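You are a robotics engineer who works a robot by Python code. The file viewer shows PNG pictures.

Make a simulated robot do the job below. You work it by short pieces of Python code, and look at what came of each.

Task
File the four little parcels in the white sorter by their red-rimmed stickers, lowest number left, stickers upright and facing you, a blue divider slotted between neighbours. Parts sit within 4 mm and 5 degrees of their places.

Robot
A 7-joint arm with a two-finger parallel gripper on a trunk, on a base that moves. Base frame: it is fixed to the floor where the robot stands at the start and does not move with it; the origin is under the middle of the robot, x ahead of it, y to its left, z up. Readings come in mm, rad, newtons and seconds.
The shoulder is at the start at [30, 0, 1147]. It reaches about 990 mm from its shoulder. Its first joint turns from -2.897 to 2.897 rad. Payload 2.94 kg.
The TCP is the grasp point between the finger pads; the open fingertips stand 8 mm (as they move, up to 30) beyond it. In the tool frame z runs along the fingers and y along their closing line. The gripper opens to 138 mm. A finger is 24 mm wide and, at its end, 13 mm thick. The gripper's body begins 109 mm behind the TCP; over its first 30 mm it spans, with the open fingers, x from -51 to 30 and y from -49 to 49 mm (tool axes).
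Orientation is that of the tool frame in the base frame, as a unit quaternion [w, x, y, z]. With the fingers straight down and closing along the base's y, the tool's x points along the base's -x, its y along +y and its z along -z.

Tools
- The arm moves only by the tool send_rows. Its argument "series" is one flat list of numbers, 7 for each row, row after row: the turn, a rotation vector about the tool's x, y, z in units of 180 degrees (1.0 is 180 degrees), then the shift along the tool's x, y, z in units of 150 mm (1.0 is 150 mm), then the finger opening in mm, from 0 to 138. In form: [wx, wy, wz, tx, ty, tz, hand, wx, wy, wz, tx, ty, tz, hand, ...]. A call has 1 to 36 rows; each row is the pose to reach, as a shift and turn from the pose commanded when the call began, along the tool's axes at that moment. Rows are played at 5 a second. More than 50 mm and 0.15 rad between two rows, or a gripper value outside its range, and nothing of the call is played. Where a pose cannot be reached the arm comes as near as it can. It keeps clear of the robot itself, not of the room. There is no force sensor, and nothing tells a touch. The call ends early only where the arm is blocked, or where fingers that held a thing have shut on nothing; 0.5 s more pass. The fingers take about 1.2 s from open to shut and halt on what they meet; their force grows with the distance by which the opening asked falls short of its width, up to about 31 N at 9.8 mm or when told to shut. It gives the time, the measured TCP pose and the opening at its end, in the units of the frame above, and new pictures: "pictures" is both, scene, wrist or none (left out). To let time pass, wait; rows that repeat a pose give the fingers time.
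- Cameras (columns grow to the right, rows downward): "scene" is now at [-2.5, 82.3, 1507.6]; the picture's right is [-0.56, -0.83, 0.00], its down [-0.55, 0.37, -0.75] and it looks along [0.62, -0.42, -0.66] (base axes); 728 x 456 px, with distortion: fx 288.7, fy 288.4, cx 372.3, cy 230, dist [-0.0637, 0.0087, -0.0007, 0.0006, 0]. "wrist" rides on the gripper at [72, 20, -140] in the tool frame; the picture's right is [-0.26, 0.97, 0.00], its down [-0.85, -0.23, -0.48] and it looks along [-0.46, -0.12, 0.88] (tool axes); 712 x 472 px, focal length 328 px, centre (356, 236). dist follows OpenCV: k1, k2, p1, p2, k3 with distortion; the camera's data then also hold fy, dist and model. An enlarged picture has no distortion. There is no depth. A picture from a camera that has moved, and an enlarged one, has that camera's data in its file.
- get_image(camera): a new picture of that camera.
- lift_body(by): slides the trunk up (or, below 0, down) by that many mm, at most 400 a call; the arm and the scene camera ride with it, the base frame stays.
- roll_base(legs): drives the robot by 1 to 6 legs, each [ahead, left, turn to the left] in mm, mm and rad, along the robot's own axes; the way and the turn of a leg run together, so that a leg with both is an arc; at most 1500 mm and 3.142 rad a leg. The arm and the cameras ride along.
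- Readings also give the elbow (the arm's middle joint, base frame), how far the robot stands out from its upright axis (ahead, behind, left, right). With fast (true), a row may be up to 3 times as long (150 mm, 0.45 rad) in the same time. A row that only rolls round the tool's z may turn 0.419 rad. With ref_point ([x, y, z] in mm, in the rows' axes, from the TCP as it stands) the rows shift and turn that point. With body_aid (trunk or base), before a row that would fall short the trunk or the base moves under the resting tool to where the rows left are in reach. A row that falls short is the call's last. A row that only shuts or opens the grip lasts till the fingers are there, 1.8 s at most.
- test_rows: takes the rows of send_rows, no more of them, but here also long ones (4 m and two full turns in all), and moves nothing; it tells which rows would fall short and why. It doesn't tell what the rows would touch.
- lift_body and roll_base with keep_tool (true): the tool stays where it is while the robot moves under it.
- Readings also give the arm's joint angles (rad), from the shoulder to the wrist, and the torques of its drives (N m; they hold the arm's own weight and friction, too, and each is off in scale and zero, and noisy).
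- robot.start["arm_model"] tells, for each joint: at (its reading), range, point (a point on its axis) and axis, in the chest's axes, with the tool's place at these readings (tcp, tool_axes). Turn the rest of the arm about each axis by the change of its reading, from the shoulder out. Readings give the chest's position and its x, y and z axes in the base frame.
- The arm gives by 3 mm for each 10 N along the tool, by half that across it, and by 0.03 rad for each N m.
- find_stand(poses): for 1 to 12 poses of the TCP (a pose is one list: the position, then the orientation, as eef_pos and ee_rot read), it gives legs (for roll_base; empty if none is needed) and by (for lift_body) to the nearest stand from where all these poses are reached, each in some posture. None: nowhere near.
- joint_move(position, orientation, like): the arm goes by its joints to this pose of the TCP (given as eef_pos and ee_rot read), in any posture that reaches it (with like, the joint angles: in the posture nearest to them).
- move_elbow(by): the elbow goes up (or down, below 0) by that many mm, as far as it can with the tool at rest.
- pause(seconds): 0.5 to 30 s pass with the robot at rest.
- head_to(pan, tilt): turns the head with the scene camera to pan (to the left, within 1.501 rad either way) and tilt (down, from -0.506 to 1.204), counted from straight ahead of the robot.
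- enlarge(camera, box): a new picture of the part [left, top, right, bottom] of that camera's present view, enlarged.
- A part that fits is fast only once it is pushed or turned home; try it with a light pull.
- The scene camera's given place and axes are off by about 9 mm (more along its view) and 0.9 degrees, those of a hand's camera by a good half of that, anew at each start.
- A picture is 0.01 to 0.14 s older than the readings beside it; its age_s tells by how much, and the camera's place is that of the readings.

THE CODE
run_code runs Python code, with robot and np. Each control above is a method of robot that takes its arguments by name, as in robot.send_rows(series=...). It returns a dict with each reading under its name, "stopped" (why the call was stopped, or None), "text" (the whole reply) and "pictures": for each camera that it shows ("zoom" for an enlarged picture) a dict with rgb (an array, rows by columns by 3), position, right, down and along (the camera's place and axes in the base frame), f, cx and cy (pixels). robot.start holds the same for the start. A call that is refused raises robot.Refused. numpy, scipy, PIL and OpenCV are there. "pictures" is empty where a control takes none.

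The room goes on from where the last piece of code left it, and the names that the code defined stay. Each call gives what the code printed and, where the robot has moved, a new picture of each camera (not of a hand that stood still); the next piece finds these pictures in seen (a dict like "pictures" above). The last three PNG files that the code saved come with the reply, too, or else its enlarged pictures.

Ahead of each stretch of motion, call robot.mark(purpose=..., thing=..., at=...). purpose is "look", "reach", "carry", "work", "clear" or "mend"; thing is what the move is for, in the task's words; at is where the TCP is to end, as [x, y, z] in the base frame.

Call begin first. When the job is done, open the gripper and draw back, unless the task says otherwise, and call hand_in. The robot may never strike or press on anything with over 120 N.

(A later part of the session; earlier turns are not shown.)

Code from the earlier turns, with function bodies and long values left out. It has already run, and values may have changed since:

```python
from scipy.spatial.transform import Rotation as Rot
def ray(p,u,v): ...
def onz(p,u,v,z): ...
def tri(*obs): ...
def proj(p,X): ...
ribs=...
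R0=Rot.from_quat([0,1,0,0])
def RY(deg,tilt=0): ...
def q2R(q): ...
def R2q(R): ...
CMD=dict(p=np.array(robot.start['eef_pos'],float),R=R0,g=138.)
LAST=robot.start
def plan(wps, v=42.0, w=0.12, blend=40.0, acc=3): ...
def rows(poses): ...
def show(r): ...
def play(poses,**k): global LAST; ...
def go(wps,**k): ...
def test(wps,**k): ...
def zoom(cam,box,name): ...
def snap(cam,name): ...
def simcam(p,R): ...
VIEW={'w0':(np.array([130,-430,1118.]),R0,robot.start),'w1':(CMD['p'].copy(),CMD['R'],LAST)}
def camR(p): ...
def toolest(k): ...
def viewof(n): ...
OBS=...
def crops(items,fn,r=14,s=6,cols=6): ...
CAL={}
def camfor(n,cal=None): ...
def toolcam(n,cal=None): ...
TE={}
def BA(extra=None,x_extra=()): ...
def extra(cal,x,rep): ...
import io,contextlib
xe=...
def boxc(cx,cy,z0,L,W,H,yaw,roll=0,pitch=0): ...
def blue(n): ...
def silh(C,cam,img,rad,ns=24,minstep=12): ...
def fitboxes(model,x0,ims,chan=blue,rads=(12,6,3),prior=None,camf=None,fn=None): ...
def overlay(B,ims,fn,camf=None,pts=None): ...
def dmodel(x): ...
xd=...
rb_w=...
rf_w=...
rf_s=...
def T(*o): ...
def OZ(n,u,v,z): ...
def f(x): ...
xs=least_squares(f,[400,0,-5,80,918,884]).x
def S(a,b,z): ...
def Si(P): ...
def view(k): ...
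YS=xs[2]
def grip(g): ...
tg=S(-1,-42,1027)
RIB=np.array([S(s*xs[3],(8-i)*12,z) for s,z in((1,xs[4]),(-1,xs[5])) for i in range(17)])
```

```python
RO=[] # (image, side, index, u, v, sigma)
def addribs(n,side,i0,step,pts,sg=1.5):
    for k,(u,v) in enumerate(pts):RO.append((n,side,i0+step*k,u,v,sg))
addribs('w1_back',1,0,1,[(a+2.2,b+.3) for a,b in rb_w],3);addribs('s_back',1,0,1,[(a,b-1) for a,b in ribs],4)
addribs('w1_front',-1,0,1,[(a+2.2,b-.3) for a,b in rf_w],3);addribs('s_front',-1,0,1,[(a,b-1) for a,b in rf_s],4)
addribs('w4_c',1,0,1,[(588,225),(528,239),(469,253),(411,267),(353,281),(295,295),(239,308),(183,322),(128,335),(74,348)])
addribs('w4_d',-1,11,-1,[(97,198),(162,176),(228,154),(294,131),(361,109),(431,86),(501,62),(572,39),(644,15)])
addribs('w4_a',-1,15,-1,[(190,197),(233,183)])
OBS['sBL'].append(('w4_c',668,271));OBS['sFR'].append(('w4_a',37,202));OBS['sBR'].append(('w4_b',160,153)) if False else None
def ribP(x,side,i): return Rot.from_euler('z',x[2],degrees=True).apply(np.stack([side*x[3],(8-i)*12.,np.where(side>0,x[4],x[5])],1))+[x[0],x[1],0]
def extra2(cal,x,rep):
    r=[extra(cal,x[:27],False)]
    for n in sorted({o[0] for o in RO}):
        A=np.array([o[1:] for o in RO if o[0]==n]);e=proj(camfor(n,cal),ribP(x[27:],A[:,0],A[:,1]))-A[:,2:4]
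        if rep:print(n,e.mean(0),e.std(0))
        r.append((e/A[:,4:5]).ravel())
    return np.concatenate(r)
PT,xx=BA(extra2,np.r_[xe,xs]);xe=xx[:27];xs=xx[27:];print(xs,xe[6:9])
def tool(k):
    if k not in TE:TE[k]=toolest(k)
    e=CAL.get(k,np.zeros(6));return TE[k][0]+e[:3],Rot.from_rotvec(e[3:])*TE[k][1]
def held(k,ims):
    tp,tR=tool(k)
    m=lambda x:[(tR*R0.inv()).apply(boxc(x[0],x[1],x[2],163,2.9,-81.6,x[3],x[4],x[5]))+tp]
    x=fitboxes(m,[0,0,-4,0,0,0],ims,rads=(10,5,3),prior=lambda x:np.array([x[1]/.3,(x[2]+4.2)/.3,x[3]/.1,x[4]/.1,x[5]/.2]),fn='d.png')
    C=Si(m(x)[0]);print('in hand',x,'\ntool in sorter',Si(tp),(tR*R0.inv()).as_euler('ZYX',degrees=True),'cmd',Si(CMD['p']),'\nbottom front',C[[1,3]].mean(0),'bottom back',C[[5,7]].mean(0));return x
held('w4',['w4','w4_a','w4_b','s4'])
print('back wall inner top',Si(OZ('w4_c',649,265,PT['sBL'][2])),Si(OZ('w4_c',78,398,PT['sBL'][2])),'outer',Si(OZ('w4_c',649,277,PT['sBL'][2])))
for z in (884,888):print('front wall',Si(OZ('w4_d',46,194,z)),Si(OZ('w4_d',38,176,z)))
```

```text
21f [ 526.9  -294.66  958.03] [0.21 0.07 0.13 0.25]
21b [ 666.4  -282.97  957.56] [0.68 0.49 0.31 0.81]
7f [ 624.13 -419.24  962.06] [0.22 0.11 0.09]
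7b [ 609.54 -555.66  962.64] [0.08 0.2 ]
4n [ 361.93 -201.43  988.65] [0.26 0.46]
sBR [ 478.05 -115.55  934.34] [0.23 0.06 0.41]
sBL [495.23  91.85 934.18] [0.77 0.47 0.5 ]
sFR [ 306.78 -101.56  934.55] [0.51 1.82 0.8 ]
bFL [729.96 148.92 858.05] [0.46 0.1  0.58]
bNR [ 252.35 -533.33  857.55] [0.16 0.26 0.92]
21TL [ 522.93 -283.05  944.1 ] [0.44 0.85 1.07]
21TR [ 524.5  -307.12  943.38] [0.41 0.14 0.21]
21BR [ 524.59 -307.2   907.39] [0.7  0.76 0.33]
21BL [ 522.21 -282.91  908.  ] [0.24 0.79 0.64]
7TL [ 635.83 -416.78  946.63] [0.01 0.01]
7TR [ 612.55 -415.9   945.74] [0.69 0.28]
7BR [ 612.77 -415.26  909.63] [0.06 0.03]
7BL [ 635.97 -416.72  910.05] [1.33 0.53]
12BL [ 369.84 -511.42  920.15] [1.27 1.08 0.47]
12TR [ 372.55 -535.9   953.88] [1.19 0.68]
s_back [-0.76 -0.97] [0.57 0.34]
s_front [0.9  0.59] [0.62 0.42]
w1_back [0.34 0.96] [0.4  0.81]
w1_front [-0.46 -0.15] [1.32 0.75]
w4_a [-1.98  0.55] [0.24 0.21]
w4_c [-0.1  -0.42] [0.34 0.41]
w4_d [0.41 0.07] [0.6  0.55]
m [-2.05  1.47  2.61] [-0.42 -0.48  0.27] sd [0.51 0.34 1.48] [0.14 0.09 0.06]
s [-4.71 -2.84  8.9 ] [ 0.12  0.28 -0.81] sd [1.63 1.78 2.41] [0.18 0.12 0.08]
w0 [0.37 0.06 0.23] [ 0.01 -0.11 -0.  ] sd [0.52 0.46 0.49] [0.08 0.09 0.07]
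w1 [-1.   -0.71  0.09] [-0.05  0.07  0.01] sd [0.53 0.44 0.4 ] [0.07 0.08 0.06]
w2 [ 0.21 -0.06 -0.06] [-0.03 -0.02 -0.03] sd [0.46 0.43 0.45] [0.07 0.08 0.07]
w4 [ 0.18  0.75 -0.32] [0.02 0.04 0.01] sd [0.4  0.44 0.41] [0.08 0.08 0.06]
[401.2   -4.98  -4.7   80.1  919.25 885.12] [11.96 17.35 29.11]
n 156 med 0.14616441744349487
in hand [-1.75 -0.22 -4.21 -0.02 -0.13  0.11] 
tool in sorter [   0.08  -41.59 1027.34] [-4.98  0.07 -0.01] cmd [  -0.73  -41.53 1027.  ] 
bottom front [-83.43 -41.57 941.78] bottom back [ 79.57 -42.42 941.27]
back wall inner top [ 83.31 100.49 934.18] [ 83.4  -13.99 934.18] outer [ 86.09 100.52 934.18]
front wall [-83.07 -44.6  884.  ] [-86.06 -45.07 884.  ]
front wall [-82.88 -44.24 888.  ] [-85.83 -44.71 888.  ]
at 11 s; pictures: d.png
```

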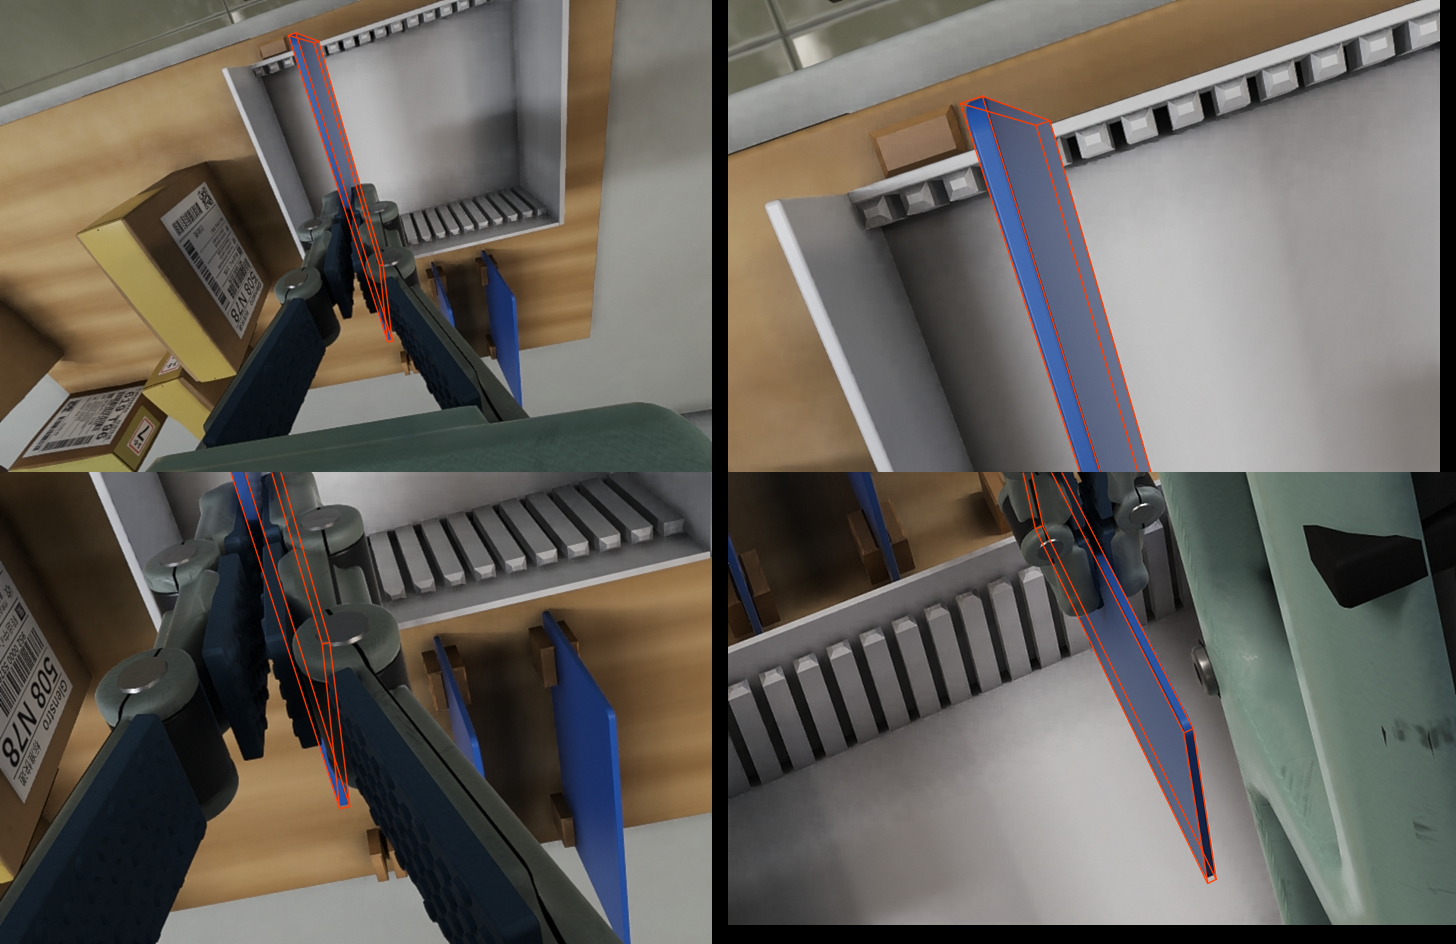

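```python
YS=xs[2]
go([(S(0.8,-41.5,1012),RY(-4.6),0,10),(S(1.0,-41.5,978),RY(-4.6),0,10)],blend=5,acc=2)
view('w5');zoom('wrist',[210,0,450,160],'w5_a');zoom('wrist',[395,150,620,300],'w5_c');zoom('scene',[280,275,355,355],'s5')
```

```text
t 12.6 pos [399.0, -46.7, 978.3] ypr [-4.47  0.11 -0.12] open 3.0 stopped None 
  cmd [398.8  -46.42 978.  ] q [-0.185, 0.239, -0.342, 2.187, 0.119, 0.735, -0.155] elbow [146.1, 8.1, 1491.1] 
  tau [0.94, -15.66, 1.1, -6.88, -0.08, -0.08, -0.04] chest [1.0, -0.1, 1145.8]
at 13 s; pictures: scene, wrist, 056_zoom.png, 057_zoom.png, 058_zoom.png
```

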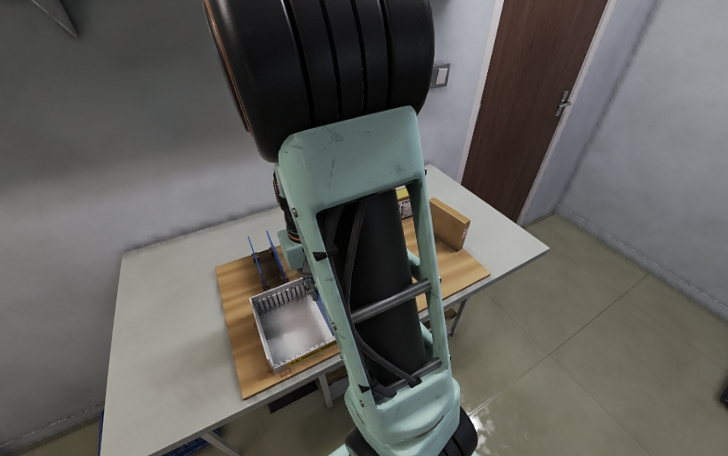

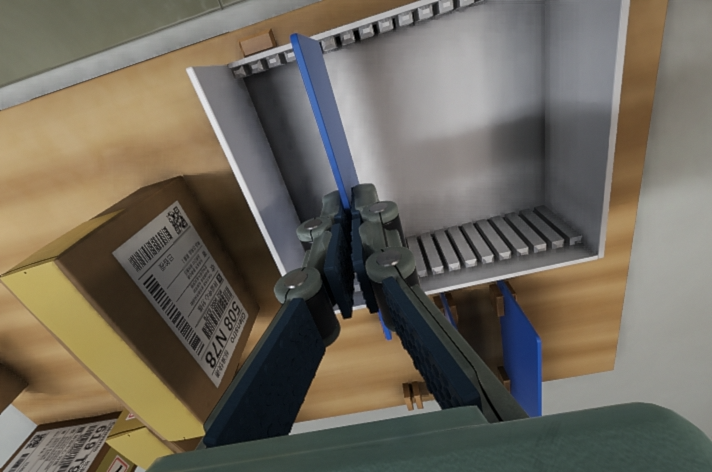

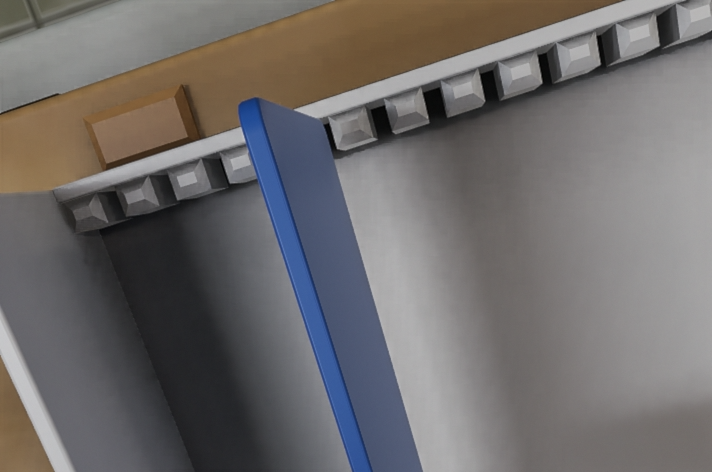

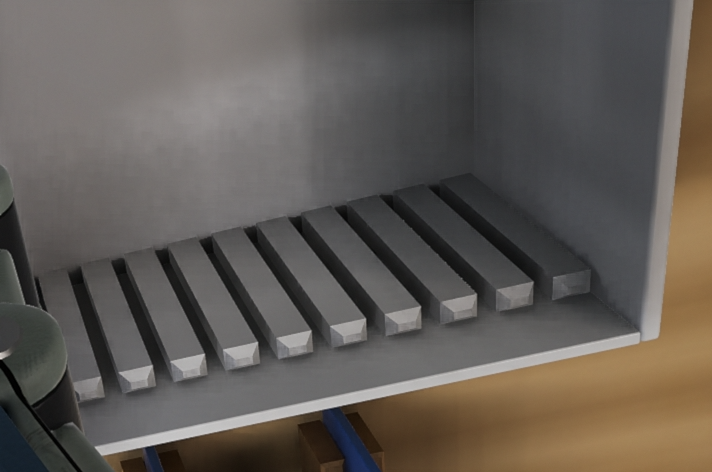

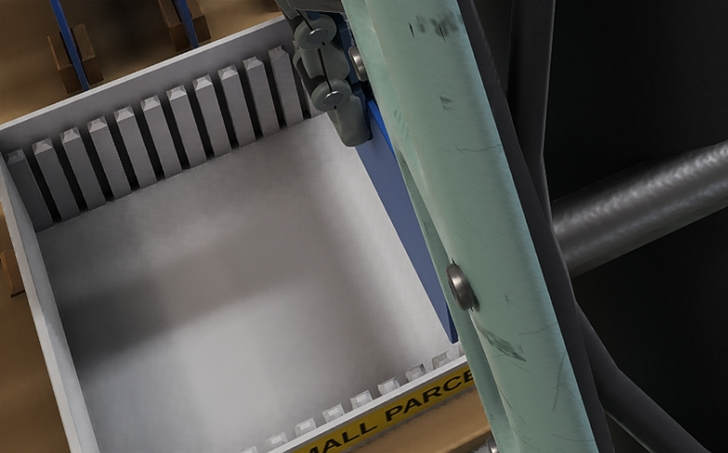

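```python
addribs('w5_a',-1,15,-1,[(138,197),(189,180)]);addribs('w5_a',-1,11,-1,[(351,128),(407,110),(464,92),(521,74),(579,55),(638,37),(697,18)])
addribs('w5_c',1,0,1,[(577,288),(519,300),(462,312),(406,324),(350,336),(296,348),(242,360),(189,371),(137,382)])
def quiet(f,*a,n=14):
    b=io.StringIO()
    with contextlib.redirect_stdout(b): r=f(*a)
    print('\n'.join(b.getvalue().splitlines()[-n:]));return r
PT,xx=quiet(BA,extra2,np.r_[xe,xs]);xe=xx[:27];xs=xx[27:];print(xs)
held('w5',['w5','w5_a']);print('floor',Si(T(('w1_back',498,126),('s_back',112,415),('w5_c',473,172),('w4_c',496,116))))
```

```text
s_front [0.61 0.89] [0.62 0.48]
w1_back [0.46 0.45] [0.45 0.96]
w1_front [-0.75  0.31] [1.22 0.6 ]
w4_a [-1.73  0.42] [0.22 0.19]
w4_c [-0.17 -0.67] [0.36 0.49]
w4_d [0.42 0.28] [0.59 0.66]
w5_a [-0.06 -0.34] [0.74 1.03]
w5_c [0.13 0.45] [1.13 0.28]
m [-1.96  1.64  2.61] [-0.47 -0.52  0.26] sd [0.49 0.33 1.48] [0.12 0.09 0.06]
s [-5.61 -1.83  7.28] [ 0.26  0.32 -0.83] sd [1.56 1.69 2.28] [0.16 0.12 0.08]
w0 [ 0.29 -0.01  0.16] [-0.   -0.08 -0.01] sd [0.5  0.45 0.48] [0.08 0.08 0.07]
w1 [-1.2  -0.76 -0.36] [-0.1   0.05  0.02] sd [0.47 0.39 0.38] [0.07 0.07 0.05]
w2 [ 0.33 -0.11 -0.33] [-0.04 -0.04 -0.02] sd [0.44 0.4  0.45] [0.07 0.08 0.07]
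w4 [ 0.2   0.64 -1.42] [0.01 0.02 0.01] sd [0.23 0.21 0.29] [0.08 0.08 0.05]
[401.19  -5.24  -4.74  79.92 918.56 883.77]
n 99 med 0.13346208568170828
in hand [-1.7  -0.26 -4.23 -0.17 -0.19  0.07] 
tool in sorter [  1.07 -41.32 978.33] [-4.56  0.07 -0.05] cmd [  1.02 -41.23 978.  ] 
bottom front [-82.32 -41.95 892.7 ] bottom back [ 80.68 -41.89 892.32]
floor [ 77.05 100.66 864.21]
at 13 s; pictures: d.png
```

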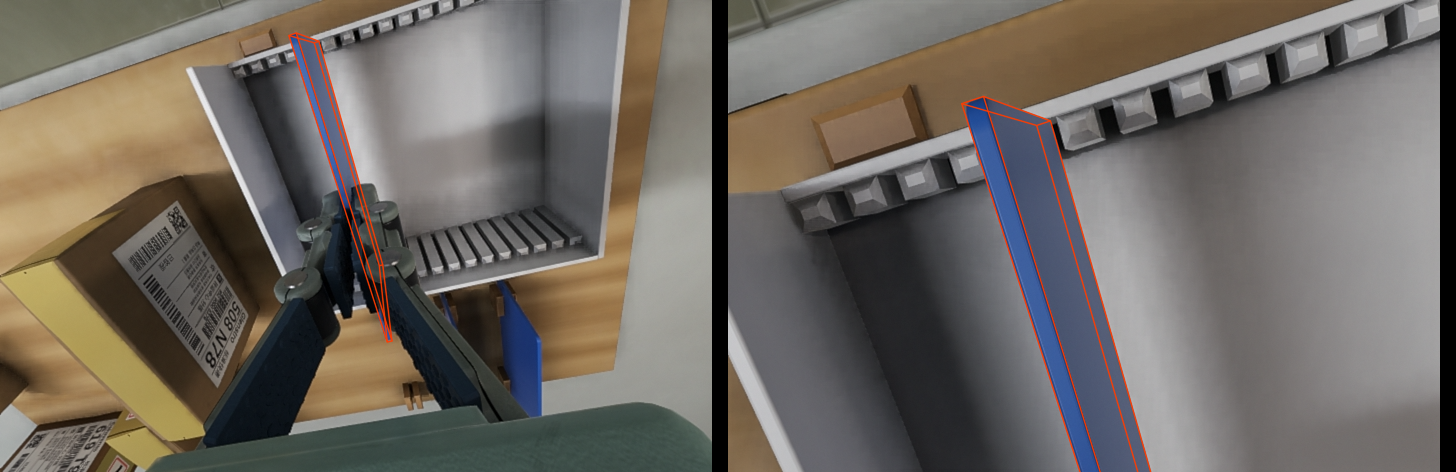

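```python
robot.mark(purpose='work',thing='blue divider',at=[float(v) for v in S(1.8,-41.2,947.5)])
go([(S(1.8,-41.2,972),RY(-4.6),0,8),(S(1.8,-41.2,947.5),RY(-4.6),0,8)],blend=3,acc=2)
view('w6');zoom('wrist',[210,0,450,160],'w6_a');zoom('wrist',[395,150,660,325],'w6_c')
held('w6',['w6','w6_a']);overlay([],['w6_a','w6_c'],'e.png',pts=ribP(xs,np.repeat([1,-1],17),np.tile(np.arange(17),2)))
```

```text
t 14.0 pos [400.3, -47.6, 950.7] ypr [-4.59 -0.12 -0.11] open 3.0 stopped None 
  cmd [399.58 -46.45 947.5 ] q [-0.161, 0.304, -0.323, 2.206, 0.159, 0.653, -0.194] elbow [171.9, 9.0, 1480.7] 
  tau [1.03, -13.46, 1.2, -5.46, -0.14, -0.48, -0.11] chest [-1.0, 0.2, 1147.3]
n 92 med 0.23503270101798915
in hand [-1.62 -0.31 -4.21 -0.25 -0.01  0.13] 
tool in sorter [  2.23 -41.94 949.62] [-4.6  -0.04 -0.01] cmd [  1.8 -41.2 947.5] 
bottom front [-81.01 -42.12 863.93] bottom back [ 81.99 -42.43 863.68]
at 14 s; pictures: scene, wrist, d.png, e.png
```

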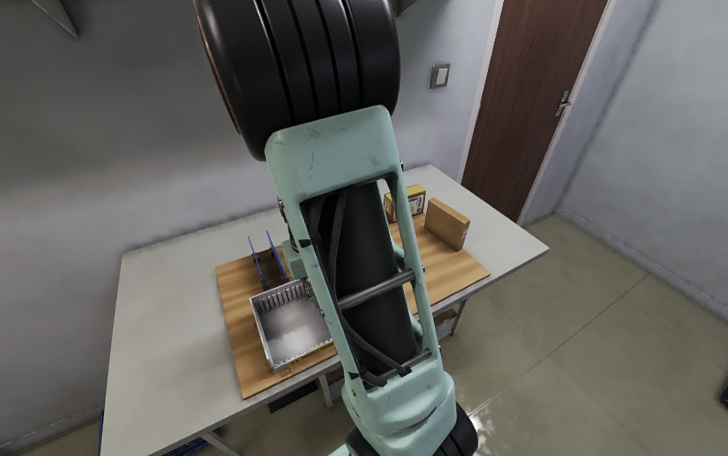

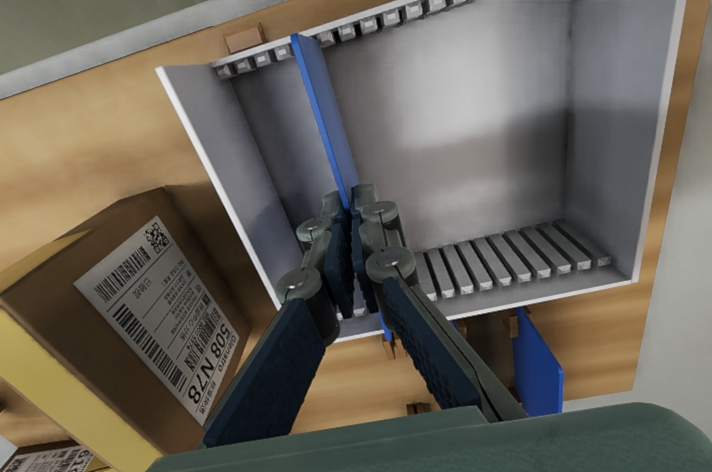

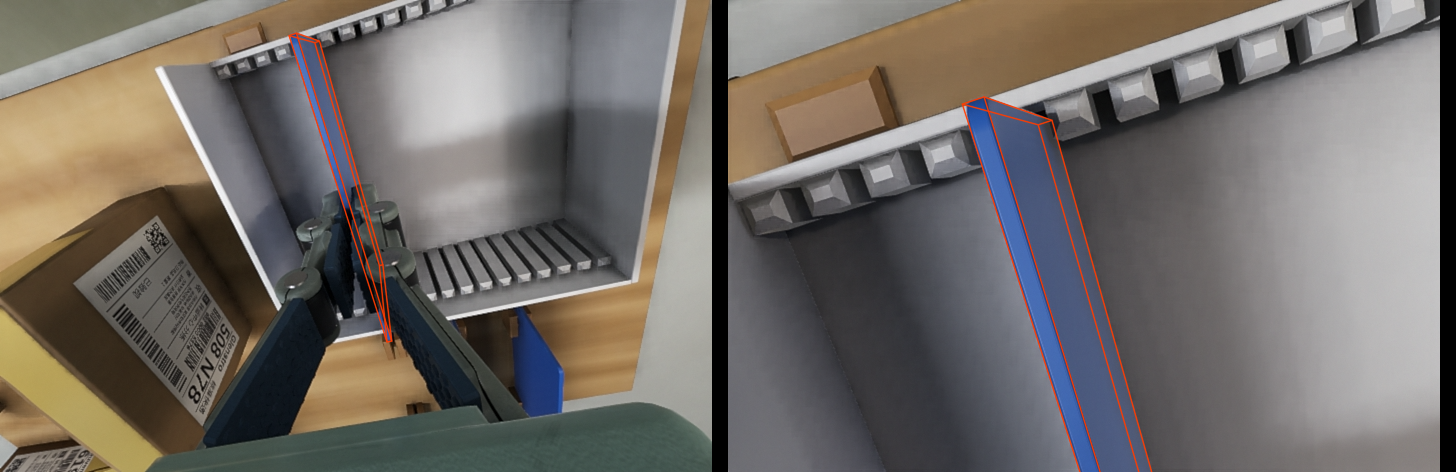

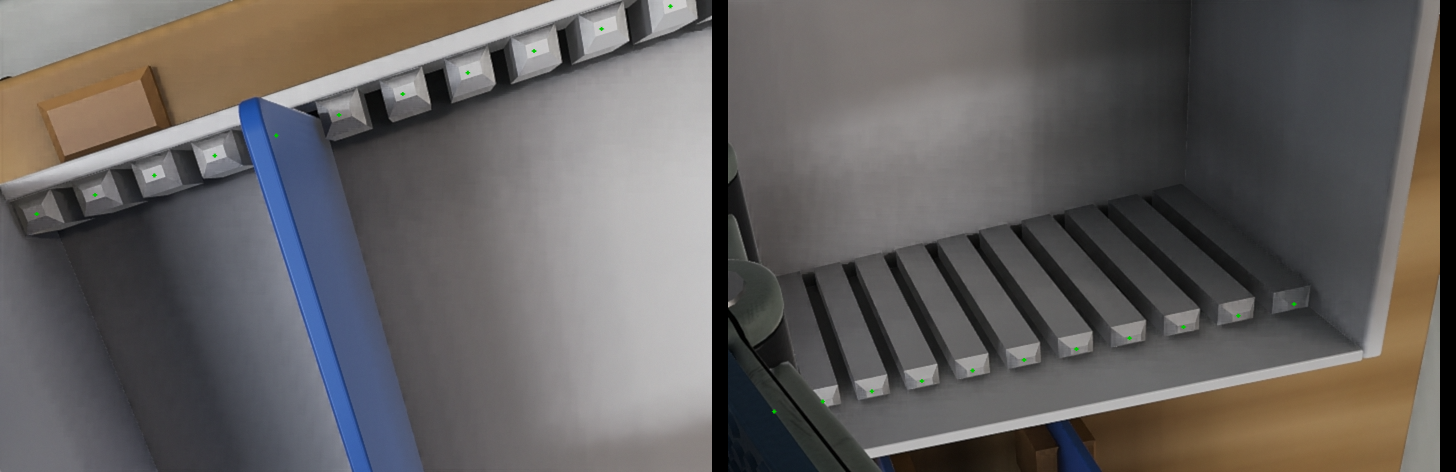

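```python
def L(p):return [round(float(v),1) for v in p]
robot.mark(purpose='clear',thing='blue divider',at=L(S(1.8,-41.2,998)))
grip(20)
d2=np.array([624.8,-18.4,945])
robot.mark(purpose='reach',thing='blue divider',at=L(d2))
go([(S(1.8,-41.2,1000),RY(-4.7),20,30),((d2[0],d2[1],1000),RY(-4.7),20),(d2,RY(-4.7),20,22)],blend=22)
view('w7');zoom('wrist',[200,0,500,200],'w7_a');zoom('wrist',[340,170,640,370],'w7_b')
print(fitboxes(lambda x:[c+x for c in dmodel(xd)[1:]],[0,0,0],['w7','w7_a','w7_b'],rads=(8,4,3)),tool('w7')[0])
```

```text
t 14.8 pos [401.0, -48.6, 948.9] ypr [-4.59  0.    0.  ] open 19.9 stopped None 
  cmd [399.58 -46.45 947.5 ] q [-0.159, 0.309, -0.321, 2.208, 0.162, 0.646, -0.199] elbow [169.9, 12.0, 1478.6] 
  tau [0.22, -16.04, 1.25, -5.96, -0.17, -0.11, 0.11] chest [0.5, -1.0, 1146.5]
t 17.6 pos [626.2, -20.0, 946.5] ypr [-4.59  0.    0.  ] open 19.9 stopped None 
  cmd [624.8 -18.4 945. ] q [-0.134, 0.812, -0.274, 1.333, 0.232, 1.028, -0.098] elbow [313.4, 29.7, 1374.6] 
  tau [1.27, -26.45, 0.21, -8.03, -0.08, -0.07, 0.0] chest [-0.3, 0.7, 1147.4]
n 330 med 0.46919222856970083
[-0.89 -0.68 -0.21] [625.48 -19.22 945.96]
at 18 s; pictures: scene, wrist, 068_zoom.png, 069_zoom.png
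```

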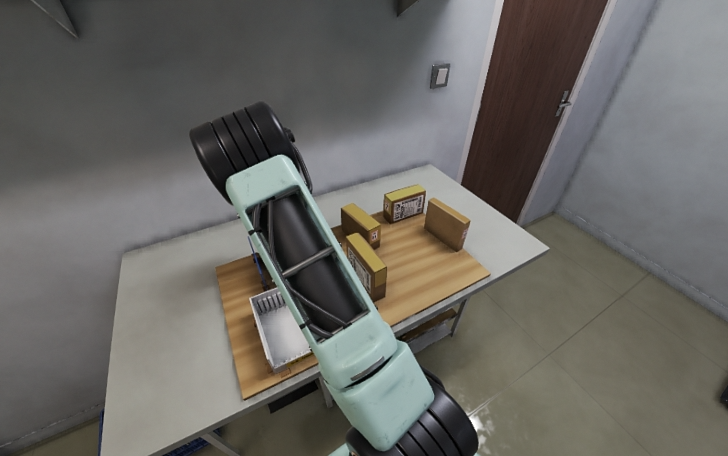

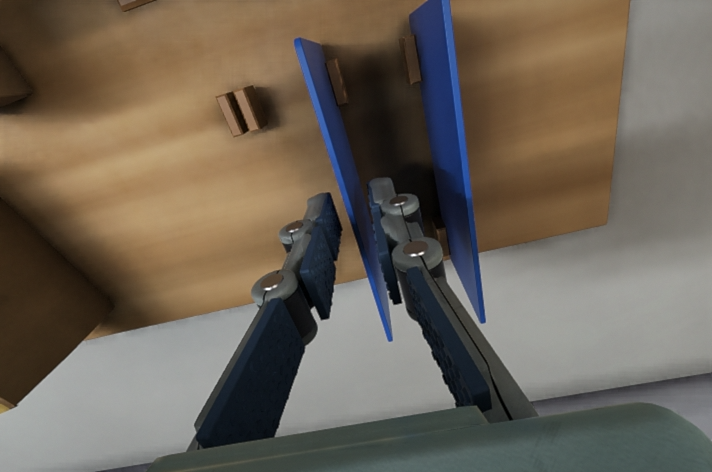

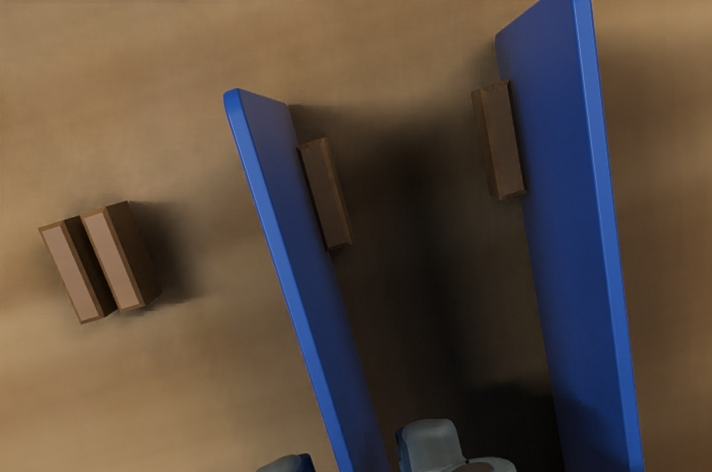

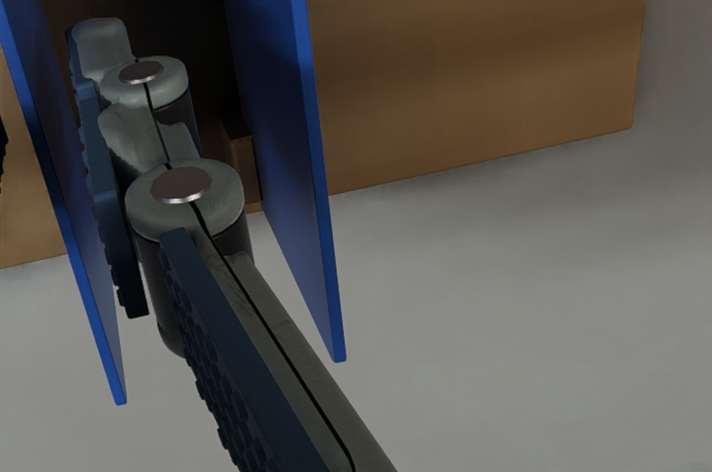

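```python
grip(0)
robot.mark(purpose='carry',thing='blue divider',at=L(S(0,-5.3,948)))
go([((d2[0],d2[1],985),RY(-4.7),0,25),((d2[0],d2[1],1045),RY(-4.7),0),(S(0,-5.3,1045),RY(-4.6),0),(S(-0.5,-5.3,1027),RY(-4.6),0,15)],blend=25)
view('w8');zoom('wrist',[210,0,450,160],'w8_a');zoom('wrist',[395,165,575,275],'w8_c')
RIB=ribP(xs,np.repeat([1,-1],17),np.tile(np.arange(17),2))
held('w8',['w8','w8_a']);overlay([],['w8_a','w8_c'],'e.png',pts=RIB)
```

```text
t 18.4 pos [626.2, -20.0, 946.3] ypr [-4.59  0.    0.  ] open 2.7 stopped None 
  cmd [624.8 -18.4 945. ] q [-0.134, 0.812, -0.274, 1.333, 0.232, 1.026, -0.098] elbow [313.4, 29.7, 1374.6] 
  tau [0.4, -27.31, 0.12, -8.41, -0.13, -0.04, 0.06] chest [-0.3, 0.7, 1147.4]
t 21.1 pos [401.2, -11.1, 1026.0] ypr [-4.59  0.    0.  ] open 2.7 stopped None 
  cmd [ 400.26  -10.48 1027.  ] q [-0.262, 0.141, -0.312, 2.138, 0.058, 0.869, -0.005] elbow [113.3, 10.4, 1495.5] 
  tau [0.88, -14.68, 1.68, -7.72, -0.07, -0.14, 0.1] chest [-0.3, 0.7, 1147.4]
n 101 med 0.18817478582142055
in hand [-0.12 -0.22 -4.23 -0.07 -0.07 -0.01] 
tool in sorter [   0.04   -5.44 1026.44] [-4.62 -0.02  0.  ] cmd [  -0.5   -5.3 1027. ] 
bottom front [-81.54  -5.82 940.58] bottom back [ 81.46  -5.66 940.66]
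at 21 s; pictures: scene, wrist, d.png, e.png
```

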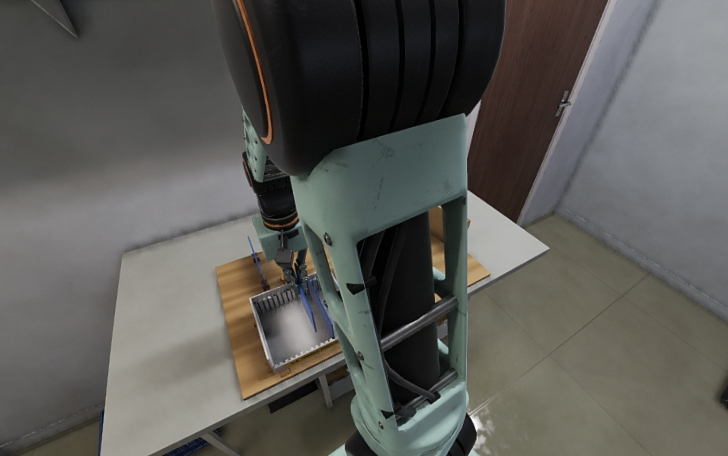

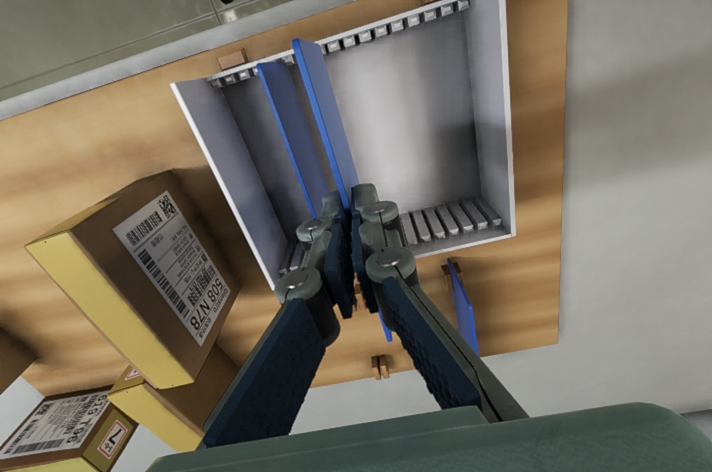

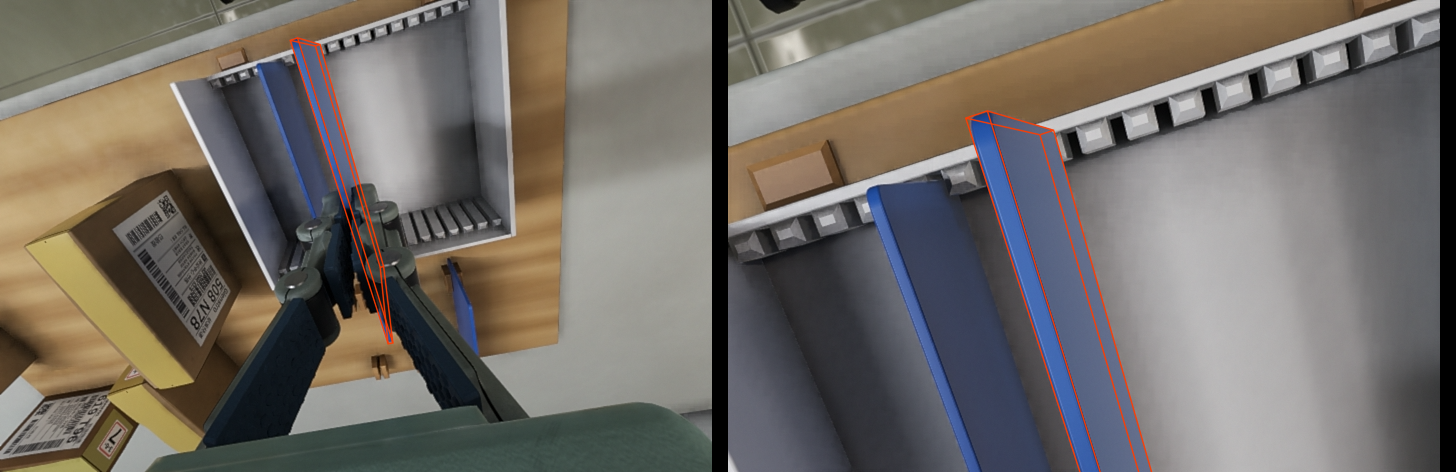

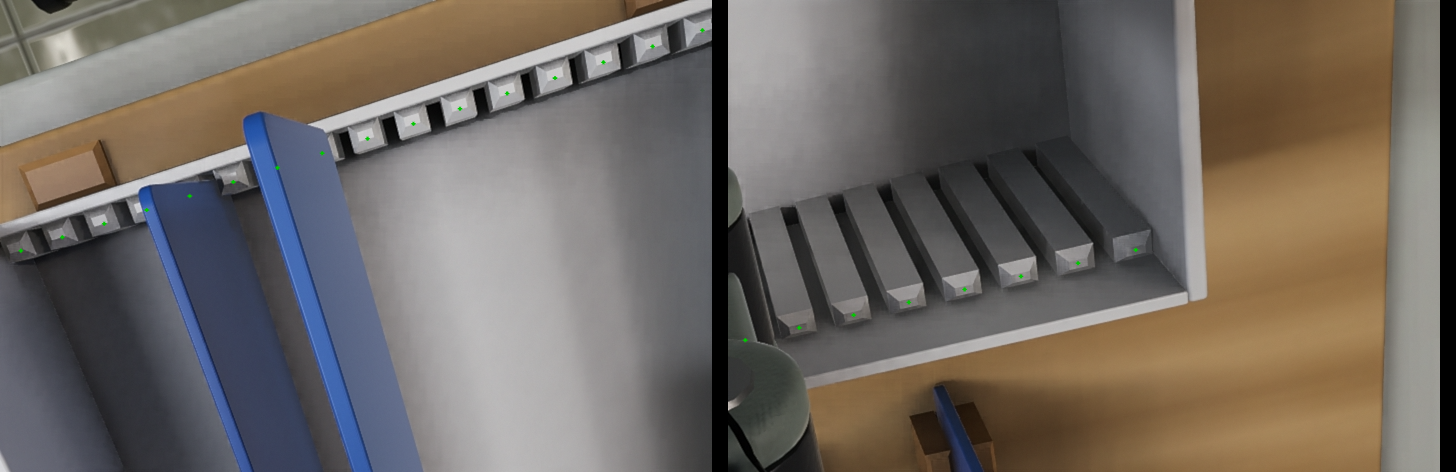

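```python
robot.mark(purpose='work',thing='blue divider',at=L(S(0,-5.3,947.5)))
go([(S(-0.5,-5.3,1012),RY(-4.6),0,9),(S(0,-5.3,980),RY(-4.6),0,11),(S(0,-5.3,947.5),RY(-4.6),0,8)],blend=5,acc=2)
view('w9');zoom('wrist',[210,0,450,160],'w9_a');zoom('wrist',[395,150,660,325],'w9_c');zoom('scene',[280,275,355,355],'s9')
held('w9',['w9','w9_a']);overlay([],['w9_a','w9_c','s9'],'d.png',pts=RIB)
```

```text
t 23.5 pos [401.7, -12.4, 950.6] ypr [-4.59 -0.11  0.  ] open 2.7 stopped None 
  cmd [400.75 -10.53 947.5 ] q [-0.269, 0.304, -0.337, 2.21, 0.168, 0.651, -0.106] elbow [169.5, 24.3, 1481.2] 
  tau [1.41, -10.64, 1.86, -4.26, -0.02, -0.35, -0.05] chest [-0.1, -0.2, 1146.9]
n 92 med 0.23178759846388097
in hand [-0.05 -0.32 -4.22 -0.16 -0.01  0.08] 
tool in sorter [  0.5   -6.28 949.48] [-4.6  -0.05  0.03] cmd [  0.   -5.3 947.5] 
bottom front [-81.09  -6.54 863.71] bottom back [ 81.91  -6.59 863.61]
at 24 s; pictures: scene, wrist, d.png
```

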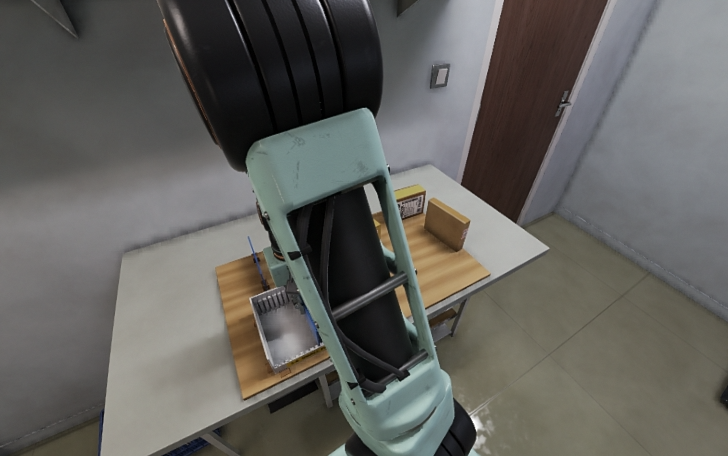

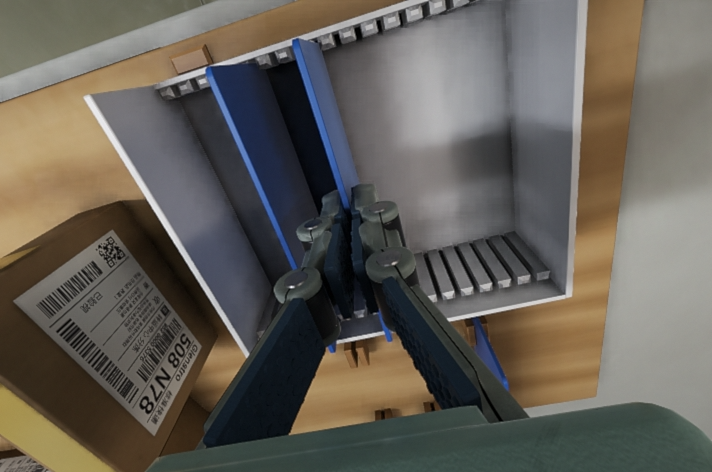

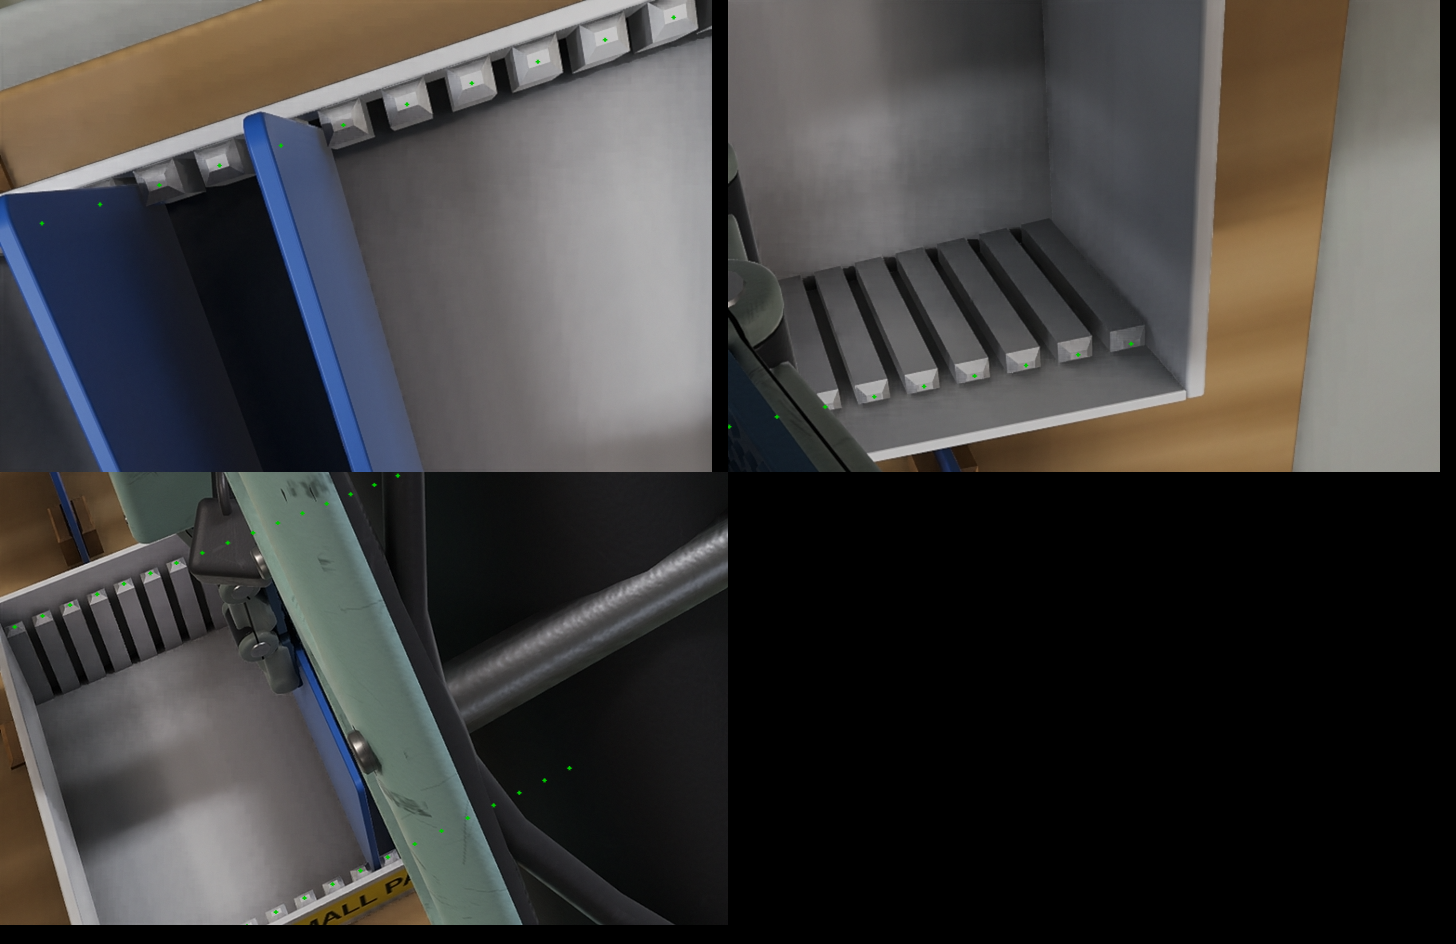

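```python
robot.mark(purpose='clear',thing='blue divider',at=L(S(0,-5.3,1000)))
grip(17)
d3=np.array([630.0,36.5,945])
robot.mark(purpose='reach',thing='blue divider',at=L(d3))
go([(S(0,-5.3,1000),RY(-4.7),17,30),((d3[0],d3[1],1000),RY(-4.8),17),(d3,RY(-4.8),17,22)],blend=22)
view('w10');zoom('wrist',[200,0,500,200],'w10_a');zoom('wrist',[340,170,640,370],'w10_b')
print(fitboxes(lambda x:[c+x for c in dmodel(xd)[2:]],[0,0,0],['w10','w10_a','w10_b'],rads=(8,4,3),prior=lambda x:x[2:]/.5,fn='d.png'),tool('w10')[0])
```

```text
t 24.1 pos [401.7, -11.9, 948.1] ypr [-4.59  0.    0.  ] open 16.8 stopped None 
  cmd [400.75 -10.53 947.5 ] q [-0.267, 0.309, -0.333, 2.213, 0.171, 0.642, -0.108] elbow [170.0, 25.7, 1481.2] 
  tau [0.94, -16.16, 0.59, -5.85, -0.16, -0.11, 0.15] chest [0.4, -0.2, 1146.5]
t 27.0 pos [630.8, 36.1, 945.9] ypr [-4.59  0.    0.  ] open 16.8 stopped None 
  cmd [630.   36.5 945. ] q [-0.211, 0.826, -0.255, 1.304, 0.22, 1.038, 0.003] elbow [313.9, 51.7, 1366.6] 
  tau [0.79, -27.98, 0.72, -8.36, -0.02, -0.1, 0.05] chest [-0.6, -0.3, 1147.4]
n 153 med 0.307654293411537
[-2.14 -0.64 -3.62] [630.37  36.04 945.42]
at 27 s; pictures: scene, wrist, d.png
```

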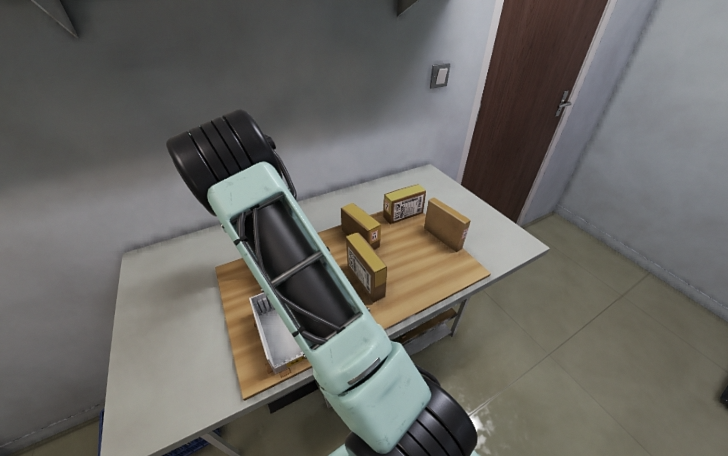

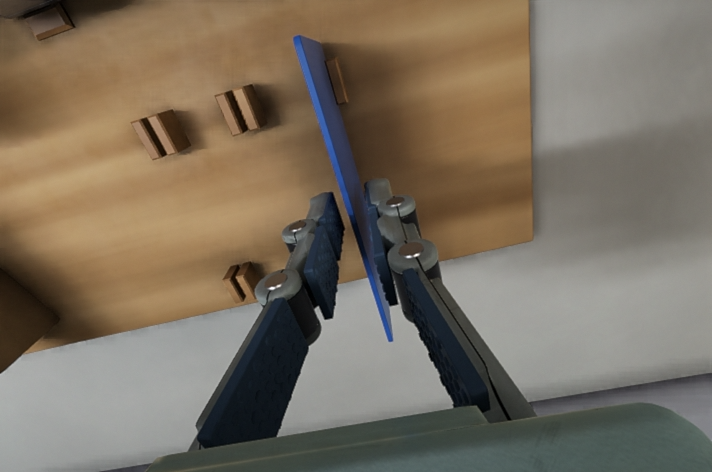

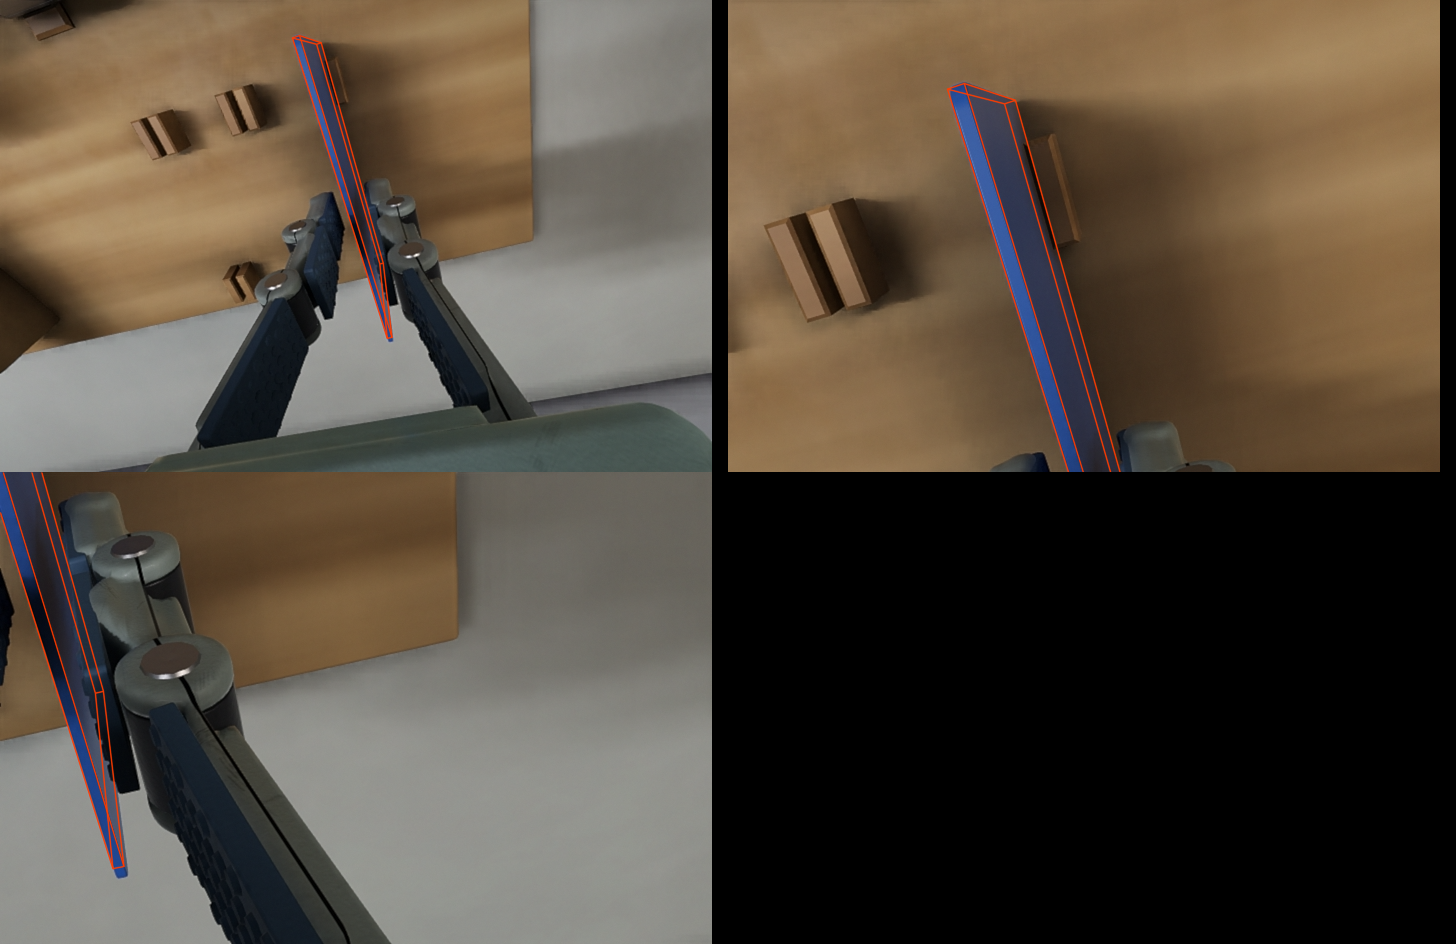

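```python
grip(0)
robot.mark(purpose='carry',thing='blue divider',at=L(S(1,54.8,948)))
go([((d3[0],d3[1],985),RY(-4.8),0,25),((d3[0],d3[1],1045),RY(-4.7),0),(S(0.5,54.8,1045),RY(-4.6),0),(S(0.5,54.8,1027),RY(-4.6),0,15)],blend=25)
view('w11');zoom('wrist',[210,0,450,160],'w11_a');zoom('wrist',[180,165,480,320],'w11_c');zoom('scene',[245,270,345,370],'s11')
held('w11',['w11','w11_a']);overlay([],['w11_a','w11_c','s11'],'d.png',pts=RIB)
```

```text
t 27.7 pos [630.7, 36.1, 945.7] ypr [-4.59 -0.11  0.  ] open 3.0 stopped None 
  cmd [630.   36.5 945. ] q [-0.211, 0.826, -0.255, 1.304, 0.22, 1.037, 0.003] elbow [313.9, 51.7, 1366.6] 
  tau [0.68, -27.82, 0.23, -8.82, -0.12, 0.0, 0.04] chest [-0.6, -0.3, 1147.4]
t 30.4 pos [408.3, 48.5, 1027.6] ypr [-4.59  0.    0.  ] open 3.0 stopped None 
  cmd [ 406.22   49.33 1027.  ] q [-0.421, 0.164, -0.318, 2.107, 0.068, 0.878, 0.143] elbow [118.4, 25.5, 1495.5] 
  tau [0.94, -14.8, 1.73, -7.85, -0.14, -0.07, 0.04] chest [-0.6, -0.3, 1147.3]
n 99 med 0.23151729307699773
in hand [-0.78 -0.41 -4.22 -0.12 -0.05 -0.02] 
tool in sorter [   1.9    54.36 1027.48] [-4.61 -0.01 -0.  ] cmd [   0.5   54.8 1027. ] 
bottom front [-80.33  53.85 941.62] bottom back [ 82.67  53.91 941.7 ]
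at 30 s; pictures: scene, wrist, d.png
```

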